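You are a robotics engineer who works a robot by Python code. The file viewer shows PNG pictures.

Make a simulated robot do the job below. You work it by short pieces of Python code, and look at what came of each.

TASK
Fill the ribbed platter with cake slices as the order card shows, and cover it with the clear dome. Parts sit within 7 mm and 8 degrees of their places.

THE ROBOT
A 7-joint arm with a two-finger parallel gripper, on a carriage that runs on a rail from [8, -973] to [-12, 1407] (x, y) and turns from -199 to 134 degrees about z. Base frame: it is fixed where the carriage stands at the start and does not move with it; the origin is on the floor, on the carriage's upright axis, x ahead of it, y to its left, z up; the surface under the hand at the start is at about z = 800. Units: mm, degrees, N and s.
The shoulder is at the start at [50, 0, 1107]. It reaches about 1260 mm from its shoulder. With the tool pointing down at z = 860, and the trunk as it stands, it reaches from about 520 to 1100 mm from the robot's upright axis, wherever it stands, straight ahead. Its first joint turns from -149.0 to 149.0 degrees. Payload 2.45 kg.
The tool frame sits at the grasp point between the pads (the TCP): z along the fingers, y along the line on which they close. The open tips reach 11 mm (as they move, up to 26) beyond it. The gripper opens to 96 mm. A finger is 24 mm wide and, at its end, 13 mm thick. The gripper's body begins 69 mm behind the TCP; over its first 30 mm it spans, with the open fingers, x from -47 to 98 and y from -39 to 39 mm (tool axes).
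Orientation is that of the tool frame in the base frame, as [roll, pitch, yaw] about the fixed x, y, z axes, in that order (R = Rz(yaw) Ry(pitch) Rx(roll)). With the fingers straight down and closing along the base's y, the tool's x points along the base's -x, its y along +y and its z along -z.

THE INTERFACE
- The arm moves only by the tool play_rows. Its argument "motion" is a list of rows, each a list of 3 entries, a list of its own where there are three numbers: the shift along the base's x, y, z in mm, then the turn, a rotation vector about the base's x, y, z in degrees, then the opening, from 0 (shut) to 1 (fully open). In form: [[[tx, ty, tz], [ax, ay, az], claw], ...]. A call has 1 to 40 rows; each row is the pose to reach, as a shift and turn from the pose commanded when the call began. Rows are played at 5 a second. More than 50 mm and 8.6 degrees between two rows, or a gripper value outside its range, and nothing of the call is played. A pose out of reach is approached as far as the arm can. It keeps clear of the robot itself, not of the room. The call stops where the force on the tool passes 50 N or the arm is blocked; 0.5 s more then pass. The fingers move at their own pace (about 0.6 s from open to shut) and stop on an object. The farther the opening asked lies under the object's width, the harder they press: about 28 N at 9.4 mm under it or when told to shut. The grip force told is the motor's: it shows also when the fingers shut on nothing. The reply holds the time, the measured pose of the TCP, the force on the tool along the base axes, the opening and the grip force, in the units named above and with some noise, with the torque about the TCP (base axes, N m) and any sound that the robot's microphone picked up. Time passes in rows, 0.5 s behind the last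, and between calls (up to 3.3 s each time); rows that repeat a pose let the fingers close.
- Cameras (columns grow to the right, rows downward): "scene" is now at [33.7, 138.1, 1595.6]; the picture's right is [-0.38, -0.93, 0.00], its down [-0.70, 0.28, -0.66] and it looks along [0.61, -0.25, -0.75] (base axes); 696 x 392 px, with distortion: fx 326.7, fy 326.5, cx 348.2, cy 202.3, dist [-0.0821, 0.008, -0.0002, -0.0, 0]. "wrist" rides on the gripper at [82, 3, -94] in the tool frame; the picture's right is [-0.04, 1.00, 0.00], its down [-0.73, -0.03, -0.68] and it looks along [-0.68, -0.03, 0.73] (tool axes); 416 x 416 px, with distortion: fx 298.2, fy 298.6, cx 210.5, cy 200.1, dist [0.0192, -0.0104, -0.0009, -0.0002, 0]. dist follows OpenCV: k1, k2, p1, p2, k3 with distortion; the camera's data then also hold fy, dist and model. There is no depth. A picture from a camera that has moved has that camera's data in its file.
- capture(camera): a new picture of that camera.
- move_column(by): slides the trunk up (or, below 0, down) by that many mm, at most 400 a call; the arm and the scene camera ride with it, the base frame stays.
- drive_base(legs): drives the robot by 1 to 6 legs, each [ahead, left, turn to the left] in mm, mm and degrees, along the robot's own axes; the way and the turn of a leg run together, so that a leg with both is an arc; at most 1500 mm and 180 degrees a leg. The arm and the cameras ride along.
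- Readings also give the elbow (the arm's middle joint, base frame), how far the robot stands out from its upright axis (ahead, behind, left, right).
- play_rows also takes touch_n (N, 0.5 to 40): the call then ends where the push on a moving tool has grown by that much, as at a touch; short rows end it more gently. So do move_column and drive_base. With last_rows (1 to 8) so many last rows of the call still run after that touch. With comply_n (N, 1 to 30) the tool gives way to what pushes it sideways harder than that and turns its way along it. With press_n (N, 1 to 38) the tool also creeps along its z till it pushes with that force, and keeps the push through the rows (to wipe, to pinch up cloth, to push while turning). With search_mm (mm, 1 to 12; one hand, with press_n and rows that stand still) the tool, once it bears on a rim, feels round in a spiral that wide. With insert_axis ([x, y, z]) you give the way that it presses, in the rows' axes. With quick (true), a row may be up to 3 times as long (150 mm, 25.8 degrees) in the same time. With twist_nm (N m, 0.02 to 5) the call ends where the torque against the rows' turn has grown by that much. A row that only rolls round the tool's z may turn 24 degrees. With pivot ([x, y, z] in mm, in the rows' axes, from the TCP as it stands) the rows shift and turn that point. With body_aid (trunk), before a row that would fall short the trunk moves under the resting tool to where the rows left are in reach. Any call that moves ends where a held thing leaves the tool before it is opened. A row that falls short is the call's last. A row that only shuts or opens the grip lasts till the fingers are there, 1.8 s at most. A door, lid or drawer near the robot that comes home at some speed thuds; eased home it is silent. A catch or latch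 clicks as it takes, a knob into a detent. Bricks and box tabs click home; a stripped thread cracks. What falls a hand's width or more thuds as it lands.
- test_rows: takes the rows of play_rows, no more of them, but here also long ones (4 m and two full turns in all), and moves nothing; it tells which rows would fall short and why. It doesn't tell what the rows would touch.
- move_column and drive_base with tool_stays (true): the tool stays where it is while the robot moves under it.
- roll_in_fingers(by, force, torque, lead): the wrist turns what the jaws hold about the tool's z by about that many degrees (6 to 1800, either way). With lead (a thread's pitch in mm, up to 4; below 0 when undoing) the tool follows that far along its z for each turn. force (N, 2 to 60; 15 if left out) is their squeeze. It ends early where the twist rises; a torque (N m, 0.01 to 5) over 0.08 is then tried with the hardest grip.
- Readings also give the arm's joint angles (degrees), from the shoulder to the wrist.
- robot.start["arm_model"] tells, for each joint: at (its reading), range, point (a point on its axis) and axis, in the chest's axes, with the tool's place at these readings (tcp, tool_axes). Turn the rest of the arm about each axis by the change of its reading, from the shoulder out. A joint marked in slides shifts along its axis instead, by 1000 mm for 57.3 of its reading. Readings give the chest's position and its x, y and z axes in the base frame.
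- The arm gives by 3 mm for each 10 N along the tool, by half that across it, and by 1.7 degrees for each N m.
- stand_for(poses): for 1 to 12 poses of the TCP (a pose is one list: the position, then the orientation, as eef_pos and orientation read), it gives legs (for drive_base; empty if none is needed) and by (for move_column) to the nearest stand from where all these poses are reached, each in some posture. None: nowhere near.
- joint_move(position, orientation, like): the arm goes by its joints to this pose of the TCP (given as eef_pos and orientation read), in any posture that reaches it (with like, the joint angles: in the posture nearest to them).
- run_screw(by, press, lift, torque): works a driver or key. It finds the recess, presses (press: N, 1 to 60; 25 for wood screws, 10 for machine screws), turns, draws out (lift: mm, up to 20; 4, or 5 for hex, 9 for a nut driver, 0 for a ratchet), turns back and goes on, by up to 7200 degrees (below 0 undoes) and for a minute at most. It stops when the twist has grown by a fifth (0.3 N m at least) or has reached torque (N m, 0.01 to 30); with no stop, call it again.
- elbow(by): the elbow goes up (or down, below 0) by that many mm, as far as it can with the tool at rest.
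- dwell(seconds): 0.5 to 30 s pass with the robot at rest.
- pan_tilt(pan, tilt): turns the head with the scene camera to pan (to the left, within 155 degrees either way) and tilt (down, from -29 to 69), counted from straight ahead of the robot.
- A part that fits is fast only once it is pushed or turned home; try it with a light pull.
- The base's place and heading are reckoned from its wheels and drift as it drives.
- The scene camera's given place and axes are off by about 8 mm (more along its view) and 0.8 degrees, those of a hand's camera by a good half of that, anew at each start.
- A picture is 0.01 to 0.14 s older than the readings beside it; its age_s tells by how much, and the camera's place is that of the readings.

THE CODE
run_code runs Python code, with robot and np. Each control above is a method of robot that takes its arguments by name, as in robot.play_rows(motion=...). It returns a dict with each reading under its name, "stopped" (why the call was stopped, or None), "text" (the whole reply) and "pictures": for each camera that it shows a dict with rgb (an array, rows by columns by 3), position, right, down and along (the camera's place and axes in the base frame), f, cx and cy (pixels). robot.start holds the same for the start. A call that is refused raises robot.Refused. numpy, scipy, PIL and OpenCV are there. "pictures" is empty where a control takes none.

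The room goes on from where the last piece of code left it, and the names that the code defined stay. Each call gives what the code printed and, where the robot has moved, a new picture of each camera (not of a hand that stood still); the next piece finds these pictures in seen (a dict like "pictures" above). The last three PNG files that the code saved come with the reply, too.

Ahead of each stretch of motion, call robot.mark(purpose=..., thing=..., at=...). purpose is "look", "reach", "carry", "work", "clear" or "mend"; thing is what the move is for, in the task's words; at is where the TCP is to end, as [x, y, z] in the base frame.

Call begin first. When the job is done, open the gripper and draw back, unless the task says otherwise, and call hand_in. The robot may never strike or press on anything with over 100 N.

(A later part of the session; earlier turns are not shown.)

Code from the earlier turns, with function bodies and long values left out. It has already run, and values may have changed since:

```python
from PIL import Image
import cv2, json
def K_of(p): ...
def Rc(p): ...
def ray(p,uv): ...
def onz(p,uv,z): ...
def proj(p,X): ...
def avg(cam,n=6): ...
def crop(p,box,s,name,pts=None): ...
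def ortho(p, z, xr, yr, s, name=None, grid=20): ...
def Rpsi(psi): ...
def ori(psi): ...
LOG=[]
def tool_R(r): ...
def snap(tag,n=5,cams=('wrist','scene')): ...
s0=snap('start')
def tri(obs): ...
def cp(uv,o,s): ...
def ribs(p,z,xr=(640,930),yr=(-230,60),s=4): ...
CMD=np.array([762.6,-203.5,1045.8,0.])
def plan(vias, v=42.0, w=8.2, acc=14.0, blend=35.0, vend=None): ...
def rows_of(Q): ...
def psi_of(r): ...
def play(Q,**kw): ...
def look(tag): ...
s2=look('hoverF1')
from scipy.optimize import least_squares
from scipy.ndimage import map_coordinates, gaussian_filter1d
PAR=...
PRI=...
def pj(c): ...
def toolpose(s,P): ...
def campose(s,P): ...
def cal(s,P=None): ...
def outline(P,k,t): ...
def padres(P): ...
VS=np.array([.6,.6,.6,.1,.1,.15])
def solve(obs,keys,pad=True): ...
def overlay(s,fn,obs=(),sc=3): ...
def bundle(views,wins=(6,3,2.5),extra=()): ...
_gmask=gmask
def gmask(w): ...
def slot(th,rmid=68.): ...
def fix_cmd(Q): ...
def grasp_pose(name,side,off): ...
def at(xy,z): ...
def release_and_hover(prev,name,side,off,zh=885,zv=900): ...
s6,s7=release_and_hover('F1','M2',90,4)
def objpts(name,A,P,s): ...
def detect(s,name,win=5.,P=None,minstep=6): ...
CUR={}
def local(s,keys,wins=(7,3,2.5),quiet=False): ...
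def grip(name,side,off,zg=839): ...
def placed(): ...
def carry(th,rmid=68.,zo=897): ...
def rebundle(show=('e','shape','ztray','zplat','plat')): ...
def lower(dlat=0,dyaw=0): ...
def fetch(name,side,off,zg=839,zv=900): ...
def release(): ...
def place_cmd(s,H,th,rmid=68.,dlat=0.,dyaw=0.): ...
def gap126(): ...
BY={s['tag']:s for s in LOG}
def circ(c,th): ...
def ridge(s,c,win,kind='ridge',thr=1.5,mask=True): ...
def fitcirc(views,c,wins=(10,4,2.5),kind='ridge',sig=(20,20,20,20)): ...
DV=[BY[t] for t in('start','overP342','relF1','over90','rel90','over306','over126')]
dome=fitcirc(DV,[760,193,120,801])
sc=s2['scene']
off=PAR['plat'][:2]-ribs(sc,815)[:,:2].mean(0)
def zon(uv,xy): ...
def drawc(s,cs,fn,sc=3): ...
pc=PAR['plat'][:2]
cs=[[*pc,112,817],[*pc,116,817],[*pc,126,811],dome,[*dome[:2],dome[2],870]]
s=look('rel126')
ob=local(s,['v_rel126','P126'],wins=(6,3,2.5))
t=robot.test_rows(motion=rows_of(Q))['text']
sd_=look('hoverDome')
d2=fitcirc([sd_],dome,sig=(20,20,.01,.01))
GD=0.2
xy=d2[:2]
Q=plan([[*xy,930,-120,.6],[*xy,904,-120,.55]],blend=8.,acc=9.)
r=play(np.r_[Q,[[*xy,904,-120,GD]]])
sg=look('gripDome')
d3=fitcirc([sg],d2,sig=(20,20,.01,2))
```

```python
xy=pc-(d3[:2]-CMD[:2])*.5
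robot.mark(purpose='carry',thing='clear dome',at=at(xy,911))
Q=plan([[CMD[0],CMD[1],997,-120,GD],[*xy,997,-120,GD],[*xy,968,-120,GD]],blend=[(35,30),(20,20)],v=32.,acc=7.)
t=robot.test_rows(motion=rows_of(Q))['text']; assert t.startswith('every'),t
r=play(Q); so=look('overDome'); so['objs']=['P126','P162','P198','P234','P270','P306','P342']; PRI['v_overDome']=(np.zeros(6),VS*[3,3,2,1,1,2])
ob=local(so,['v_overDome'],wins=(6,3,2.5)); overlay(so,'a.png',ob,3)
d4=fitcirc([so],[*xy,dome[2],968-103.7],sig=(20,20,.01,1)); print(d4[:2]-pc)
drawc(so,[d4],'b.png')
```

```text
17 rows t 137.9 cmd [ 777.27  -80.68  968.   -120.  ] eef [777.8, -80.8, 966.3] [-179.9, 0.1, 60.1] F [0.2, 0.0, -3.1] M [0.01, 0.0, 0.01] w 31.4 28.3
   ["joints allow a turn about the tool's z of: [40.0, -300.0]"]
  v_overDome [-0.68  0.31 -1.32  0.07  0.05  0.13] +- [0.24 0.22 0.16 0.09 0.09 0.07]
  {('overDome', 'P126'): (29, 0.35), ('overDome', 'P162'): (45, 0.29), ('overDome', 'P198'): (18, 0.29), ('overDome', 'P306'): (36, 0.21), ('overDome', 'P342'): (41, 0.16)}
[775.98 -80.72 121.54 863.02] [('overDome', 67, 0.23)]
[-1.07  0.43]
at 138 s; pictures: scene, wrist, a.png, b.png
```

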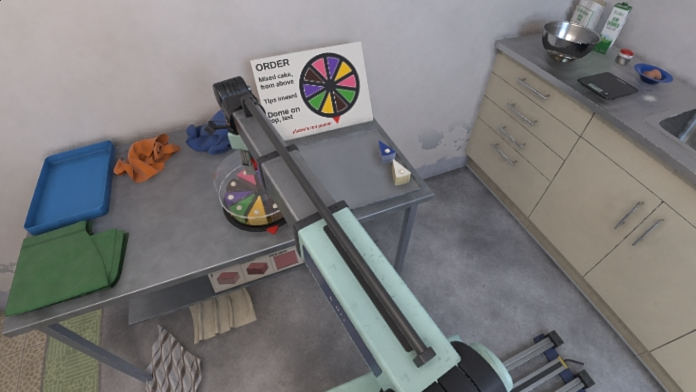

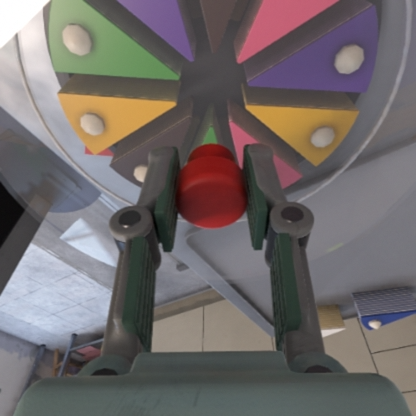

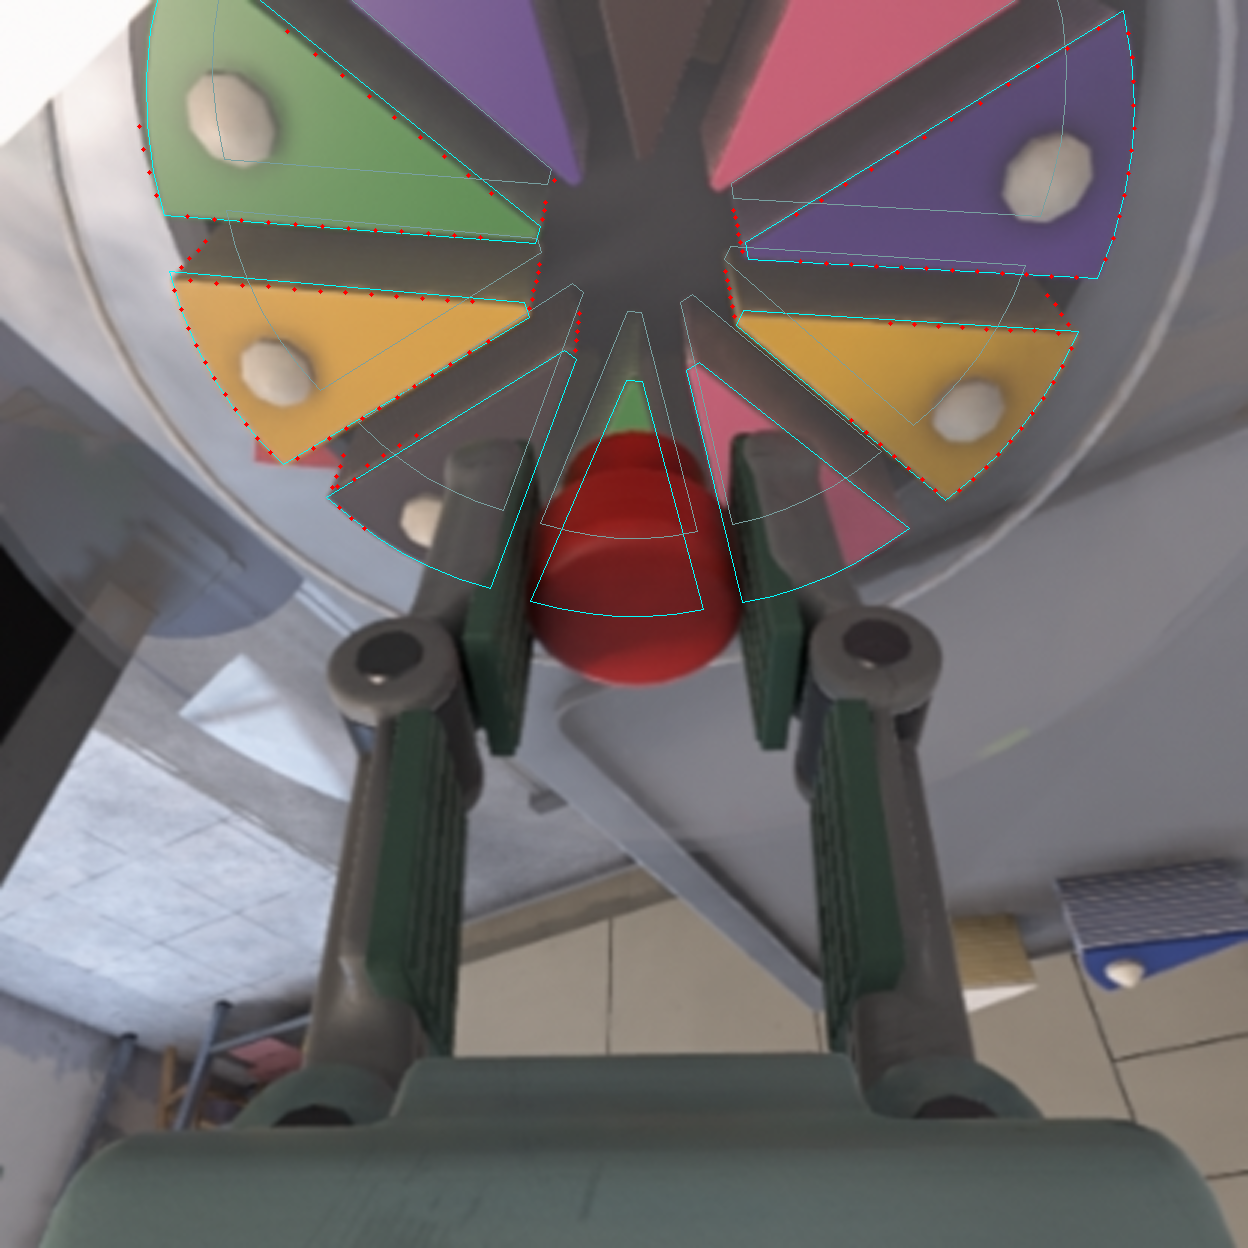

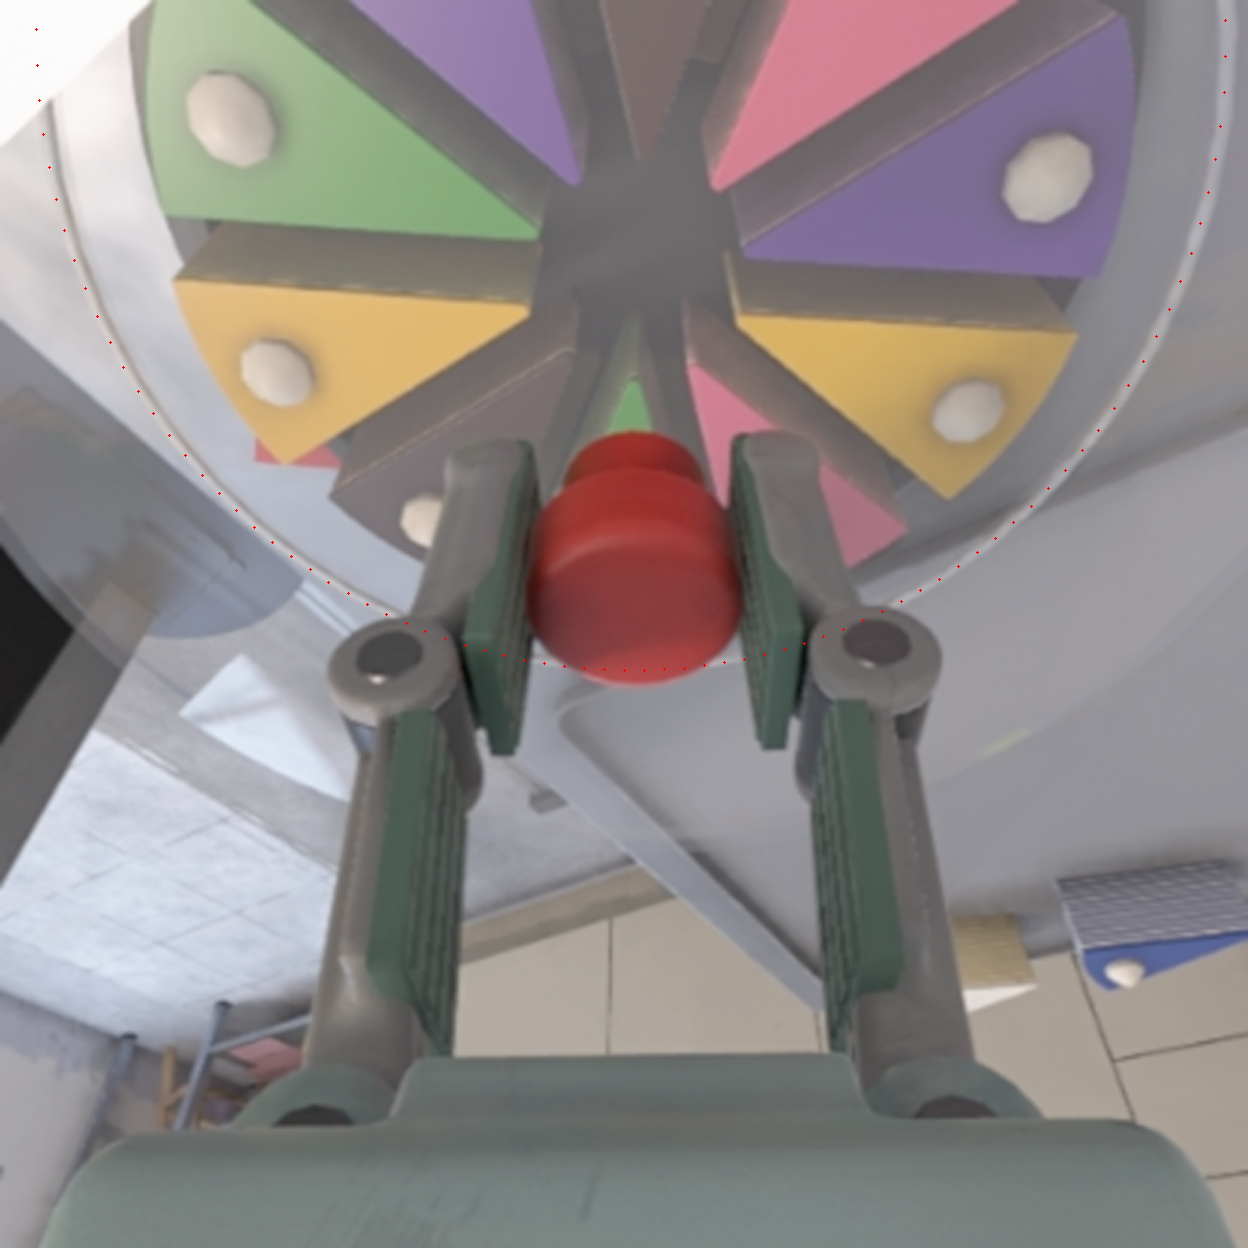

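```python
xy=CMD[:2]+[.4,-.2]
robot.mark(purpose='carry',thing='clear dome',at=at(xy,912))
zs=list(np.arange(963,922,-5))+[919,916.5,914.5,913,911.5,910,908.5]
Q=[[*xy,z,-120,GD] for z in zs]
r=play(Q,touch_n=6); fix_cmd(Q)
sn=look('downDome'); sn['objs']=['P126','P162','P198','P270','P306','P342','P90','P18']; PRI['v_downDome']=(np.zeros(6),VS*[3,3,3,1,1,2])
ob=local(sn,['v_downDome'],wins=(6,3,2.5))
d5=fitcirc([sn],[*xy,dome[2],CMD[2]-103.7],sig=(20,20,.01,1)); print(d5[:2]-pc)
drawc(sn,[[*pc,121.5,808.5]],'a.png')
crop(sn['scene'],(205,140,325,250),9,'b.png');
```

```text
STOPPED time: 141.3
eef_pos: [777.2, -81.0, 913.9]
orientation: [-179.9, 0.1, 60.1]
wrist_force: [0.1, 0.7, -2.8]
moment: [0.01, 0.0, 0.03]
grip_width: 31.4
grasp_force: 27.8
joint angles: [-10.5, 92.0, 8.1, 7.8, 0.0, -92.1, 130.4]
elbow: [677.0, -100.0, 1127.8]
joints allow a turn about the tool's z of: [40.0, -300.0]
trunk travel left (down, up): [-612.0, 98.0]
robot x, y, heading: [2.2, -213.9, 0.2]
stands out: [844.0, 267.0, 1834.0, 968.0]
chest position: [0.1, -215.8, 1106.4]
chest axes: [[1.0, -0.0001, -0.0002], [0.0001, 1.0, 0.0], [0.0002, 0.0, 1.0]]
head pan, tilt: [-22.1, 48.9]
stopped in row 15: the force on the tool changed by as much as was asked; the commanded pose now lies on the row's line, as far along as the tool got
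16 rows t 141.3 cmd [ 777.2  -81.   913.9 -119.9] eef [777.2, -81.0, 913.9] [-179.9, 0.1, 60.1] F [0.1, 0.7, -2.8] M [0.01, 0.0, 0.03] w 31.4 27.8
   ["joints allow a turn about the tool's z of: [40.0, -300.0]", "stopped in row 15: the force on the tool changed by as much as was asked; the commanded pose now lies on the row's line, as far along as the tool got"]
  v_downDome [-0.4  -0.15  1.13  0.05  0.01  0.14] +- [0.14 0.13 0.14 0.09 0.07 0.05]
  {('downDome', 'P126'): (24, 0.38), ('downDome', 'P162'): (33, 0.28), ('downDome', 'P270'): (7, 0.58), ('downDome', 'P306'): (20, 0.18), ('downDome', 'P342'): (32, 0.06), ('downDome', 'P90'): (12, 0.07), ('downDome', 'P18'): (16, 0.19)}
[776.25 -86.73 121.54 809.89] [('downDome', 39, 1.31)]
[-0.8  -5.58]
at 141 s; pictures: scene, wrist, a.png, b.png
```

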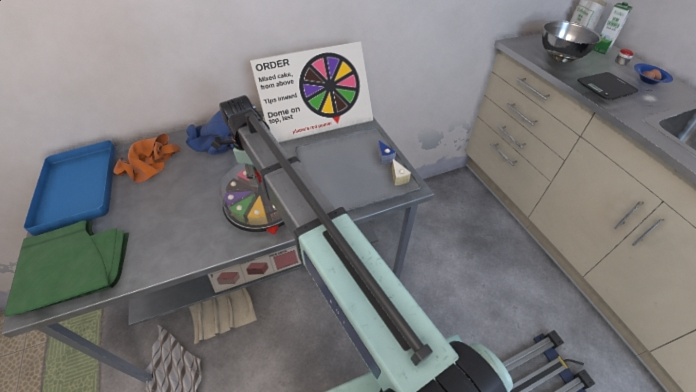

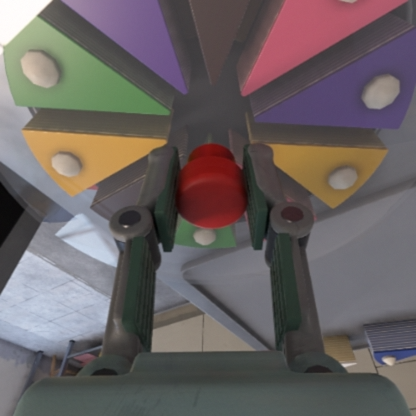

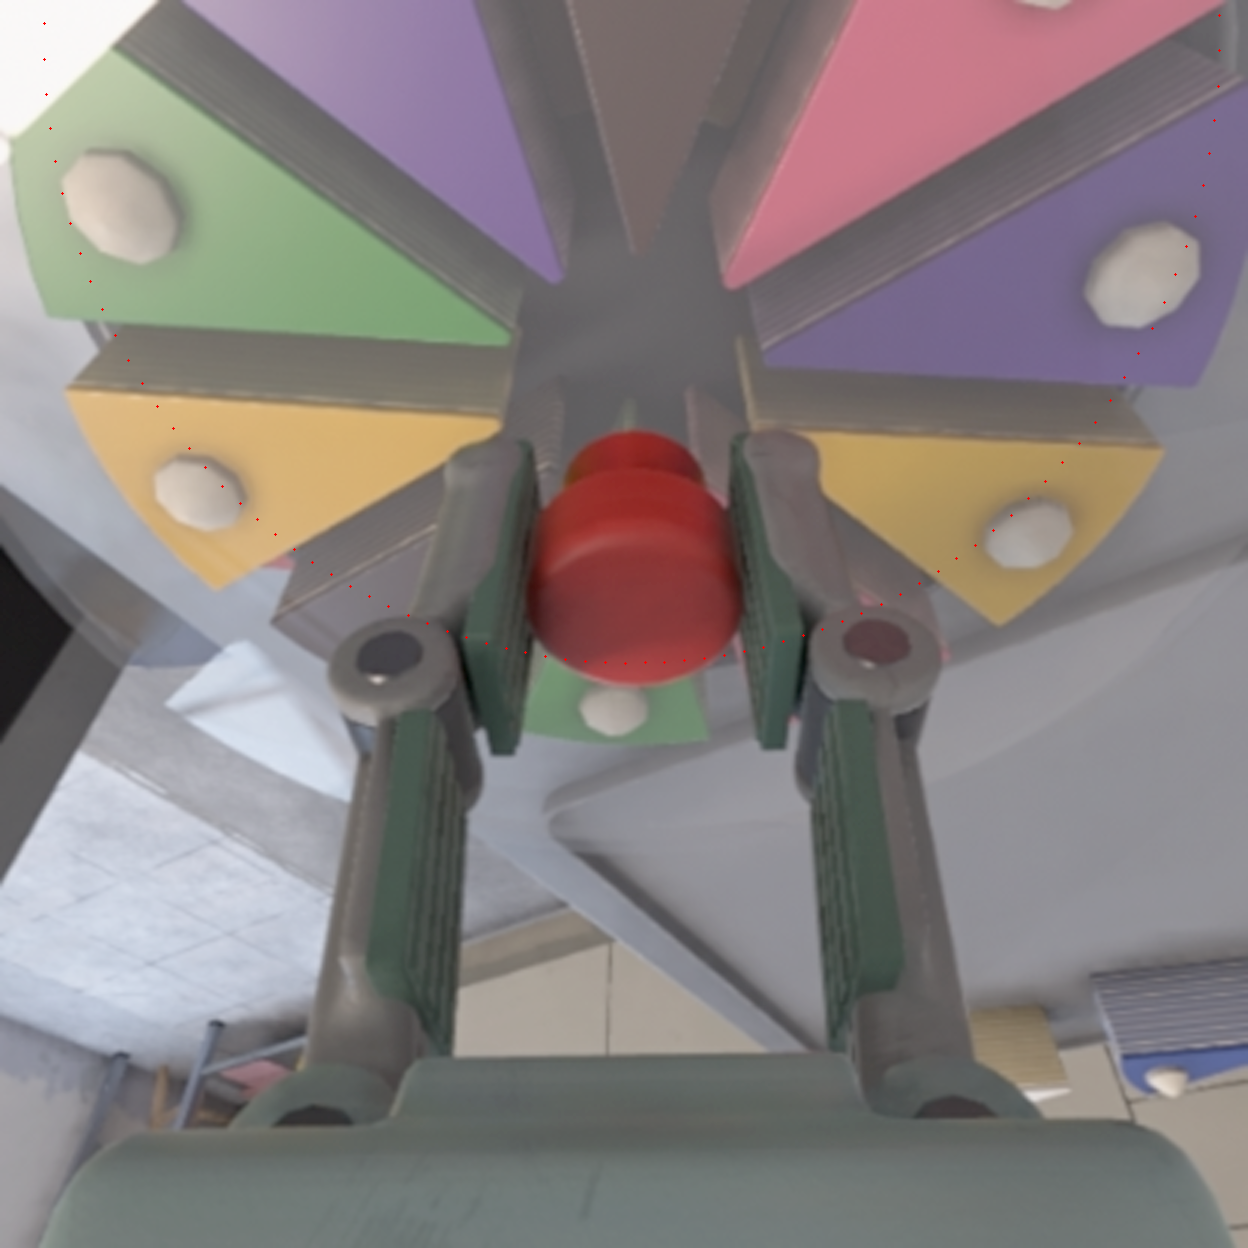

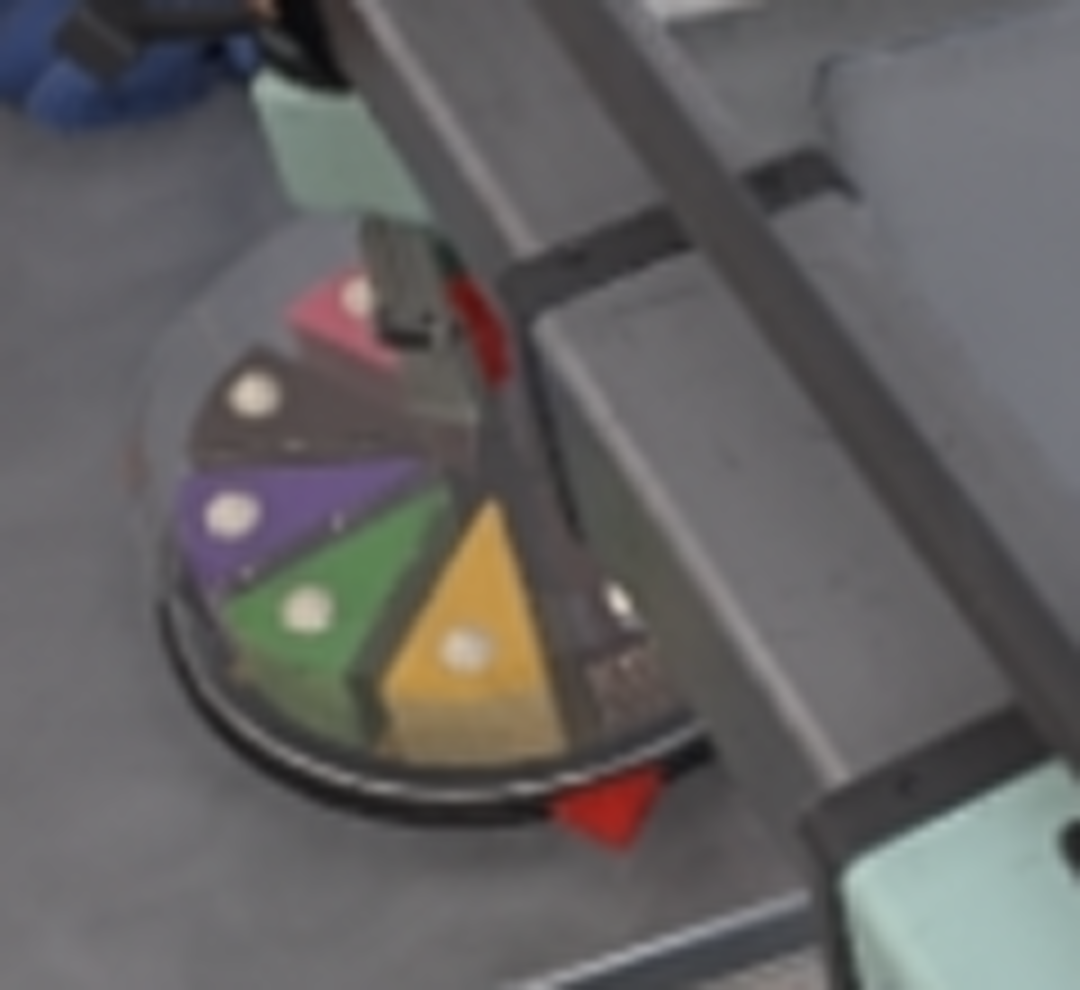

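```python
z=CMD[2]
r=play([[*CMD[:2],z-1.5,-120,GD],[*CMD[:2],z-3,-120,GD]])
sn=look('restDome'); sn['objs']=['P126','P162','P198','P270','P306','P342','P90','P18']; PRI['v_restDome']=(np.zeros(6),VS*[3,3,3,1,1,2])
ob=local(sn,['v_restDome'],wins=(6,3,2.5))
crop(sn['scene'],(205,140,325,250),9,'b.png');
```

```text
2 rows t 141.8 cmd [ 777.67  -80.88  910.9  -120.  ] eef [777.2, -81.0, 913.9] [-179.9, 0.1, 60.1] F [0.1, -0.2, 3.1] M [-0.2, -0.24, -0.03] w 31.4 27.8
   ["joints allow a turn about the tool's z of: [40.0, -300.0]"]
  v_restDome [-0.34 -0.13  4.08  0.05 -0.    0.14] +- [0.14 0.13 0.14 0.09 0.07 0.05]
  {('restDome', 'P126'): (23, 0.37), ('restDome', 'P162'): (33, 0.29), ('restDome', 'P270'): (7, 1.23), ('restDome', 'P306'): (20, 0.17), ('restDome', 'P342'): (33, 0.08), ('restDome', 'P90'): (12, 0.08), ('restDome', 'P18'): (16, 0.21)}
at 142 s; pictures: scene, wrist, b.png
```

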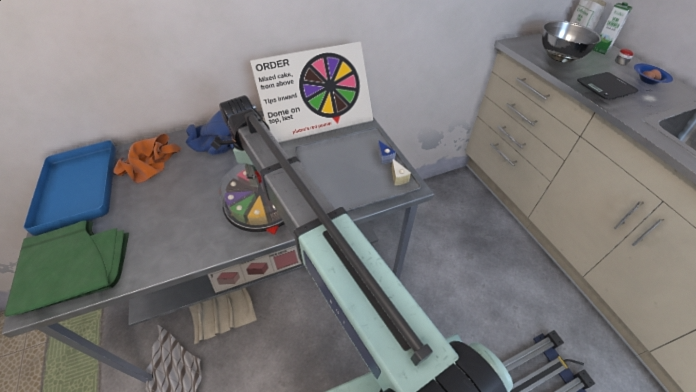

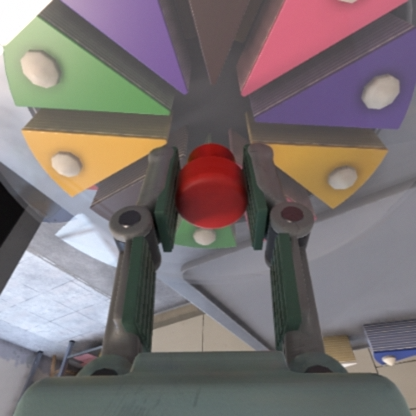

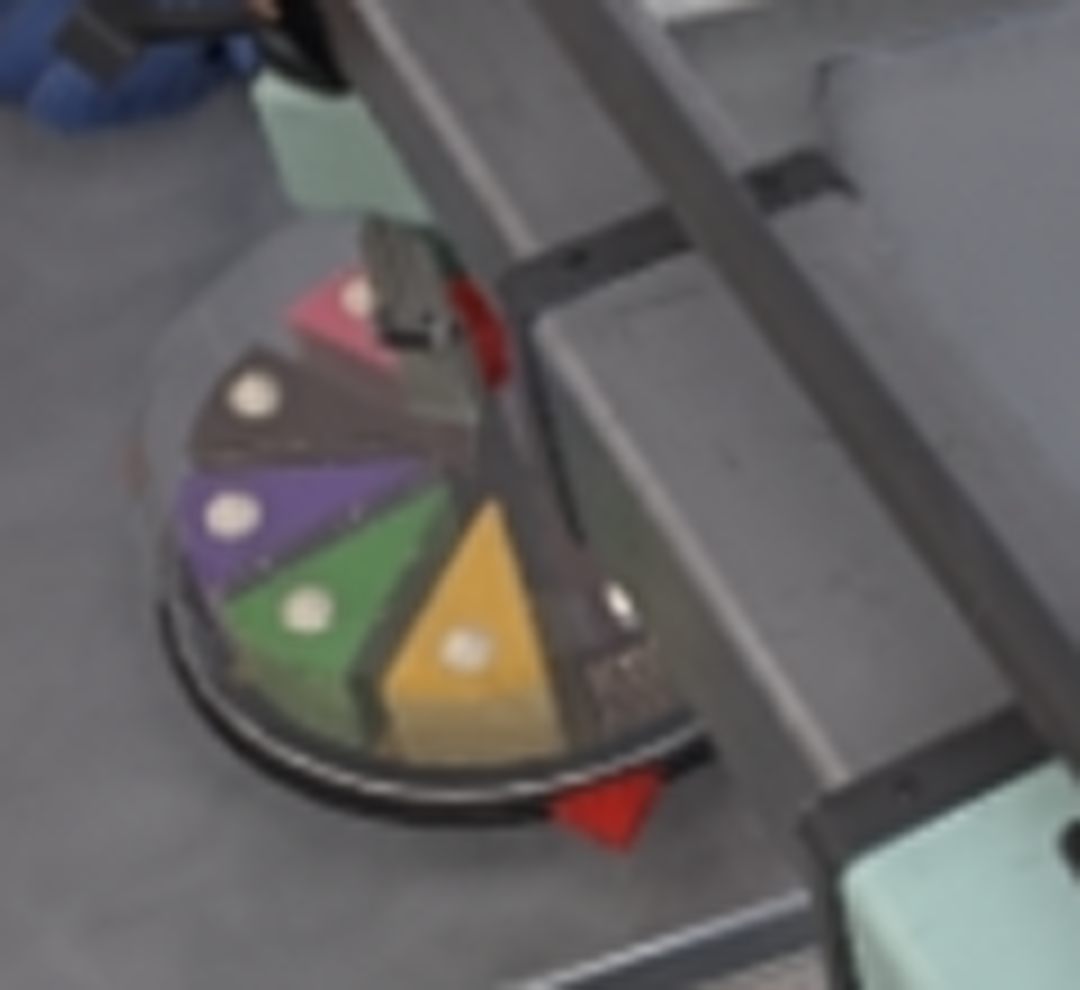

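```python
robot.mark(purpose='clear',thing='clear dome',at=[730,-230,1030])
Q0=[[*CMD,.65]]; play(Q0)
Q=plan([[CMD[0],CMD[1],990,-120,1],[730,-230,1030,-120,1]],blend=[(30,40)],acc=9.)
t=robot.test_rows(motion=rows_of(Q))['text']; assert t.startswith('every'),t
play(Q); se=snap('end',10)
p=dict(se['scene']); p['position']=p['position']+np.r_[off,0]
crop(p,(205,140,325,250),10,'a.png')
crop(p,(205,140,325,250),10,'b.png',proj(p,np.r_[circ([*pc,121.5,811.5],np.radians(np.arange(0,360,6.))),circ([*pc,15.5,913],np.radians(np.arange(0,360,20.)))]))
crop(p,(200,30,440,250),5,'c.png')
for k in placed():
    e=PAR[k]-slot(int(k[1:]),68); print(k,e[:2],round((e[2]+180)%360-180,1))
```

```text
1 rows t 143.0 cmd [ 777.67  -80.88  910.9  -120.  ] eef [777.3, -81.1, 914.0] [-179.9, 0.1, 60.1] F [-0.1, -0.1, -0.8] M [0.02, 0.01, -0.01] w 61.7 0.0
   ['mean force: [-0.26, -0.02, -0.62]', "joints allow a turn about the tool's z of: [40.0, -300.0]"]
11 rows t 145.7 cmd [ 730. -230. 1030. -120.] eef [727.6, -229.7, 1031.0] [-179.9, 0.0, 60.1] F [-0.1, -0.5, -0.8] M [0.01, 0.04, -0.02] w 95.7 0.1
   ["joints allow a turn about the tool's z of: [50.0, -290.0]"]
P342 [-0.41  0.03] 0.2
P18 [ 0.4  -0.03] -0.2
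P306 [ 0.25 -0.49] -0.1
P54 [-0.35  0.02] -0.3
P270 [-0.02 -0.45] 0.2
P90 [ 0.16 -1.1 ] 0.5
P234 [ 0.72 -0.81] -0.2
P198 [0.67 0.16] 0.3
P162 [-1.1   0.25] -1.5
P126 [ 1.83 -0.87] -0.2
at 146 s; pictures: scene, wrist, a.png, b.png, c.png
```

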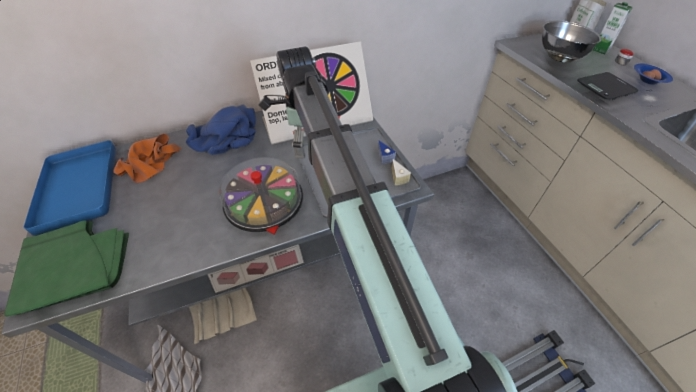

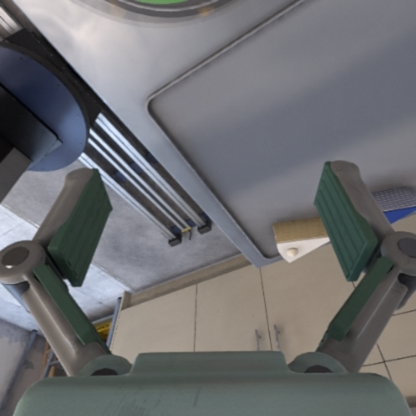

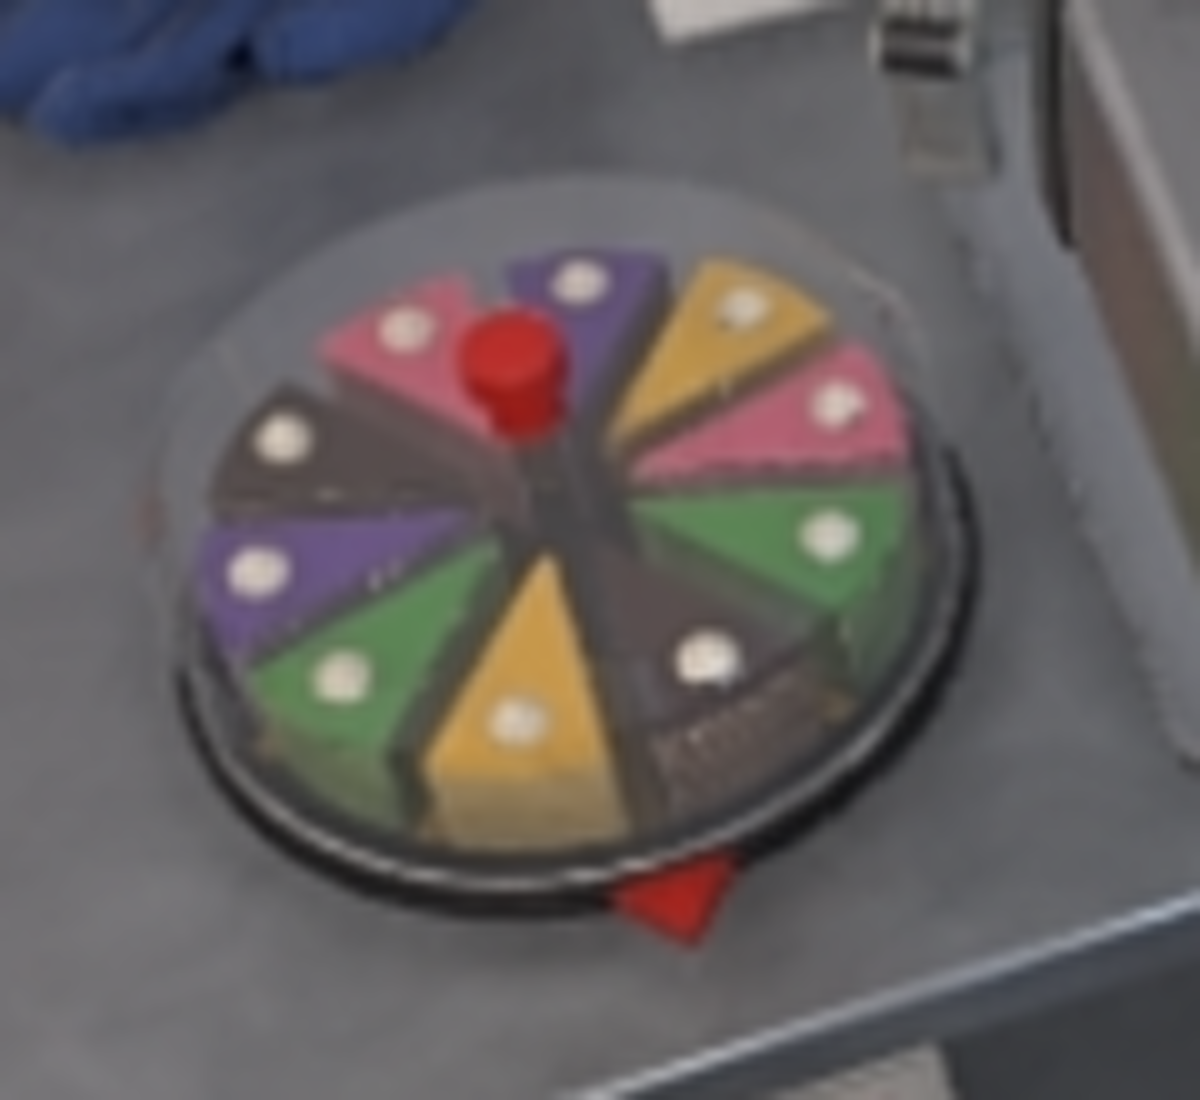

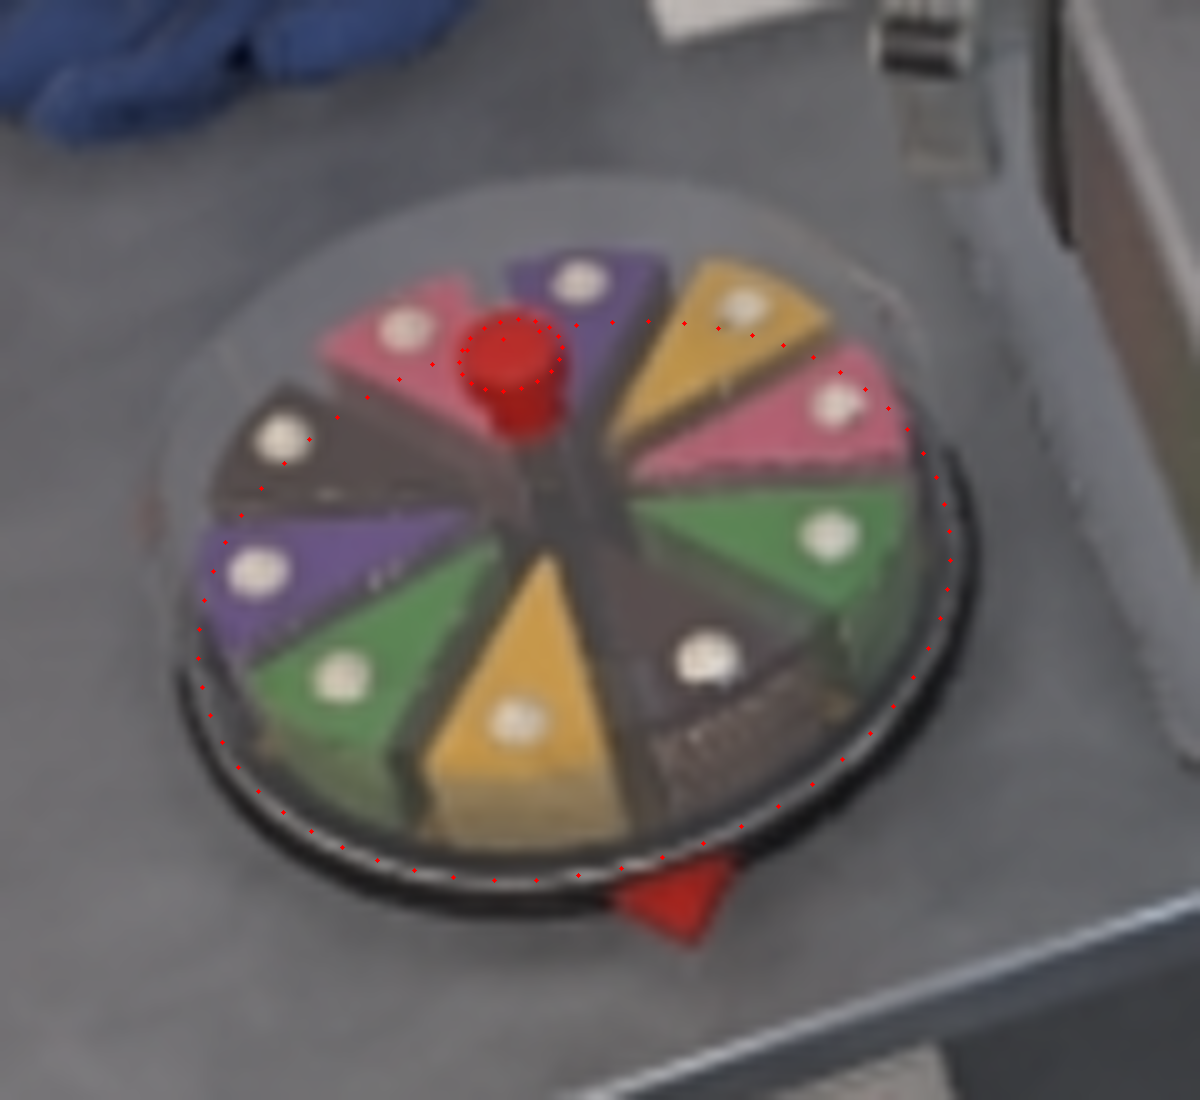

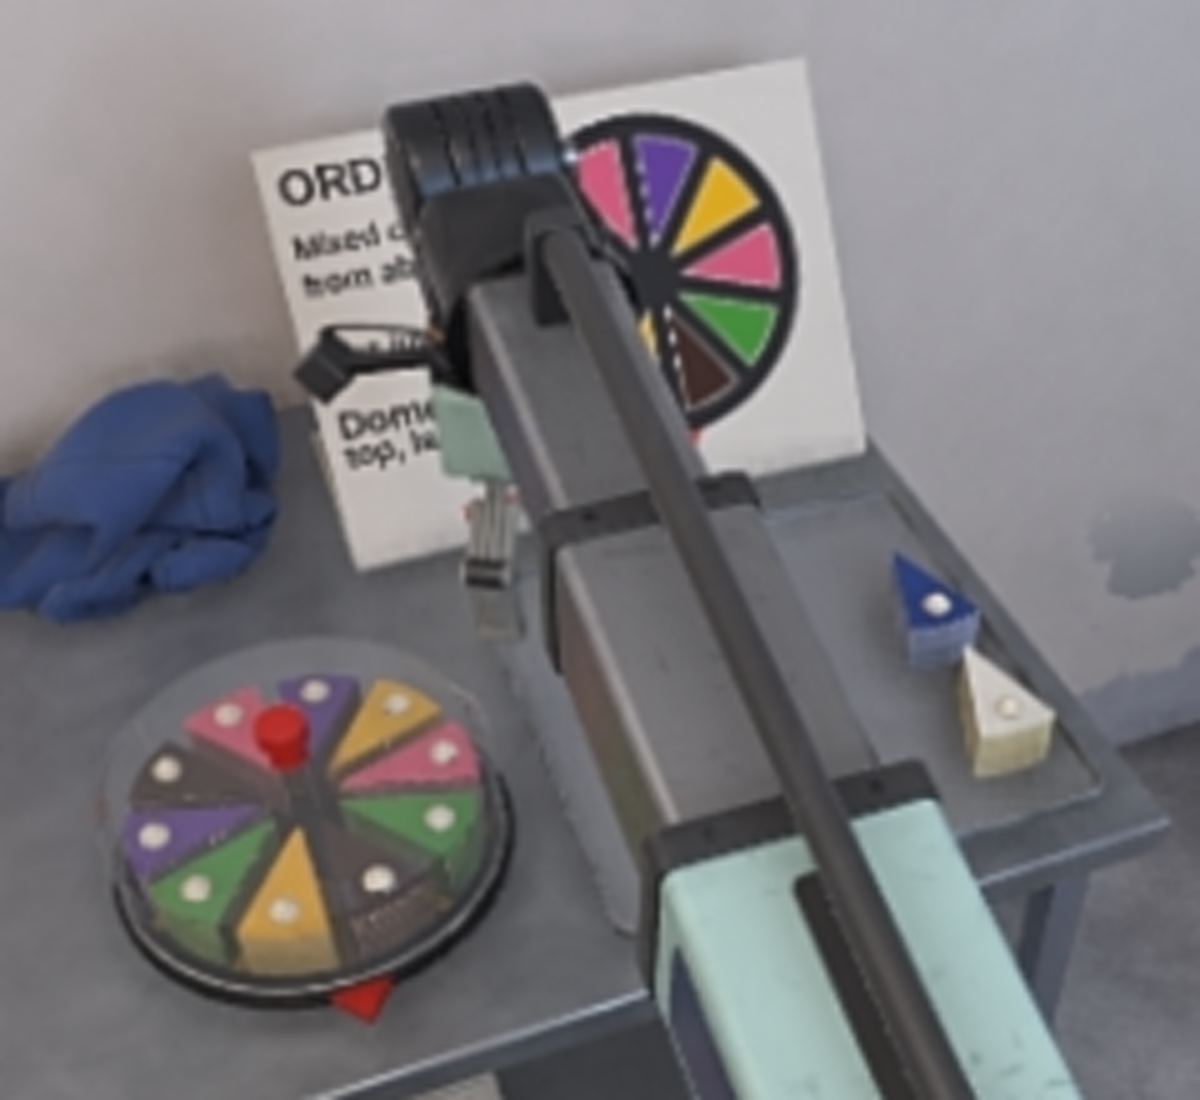

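Request:
hand_in()

```text
Handed in.
```

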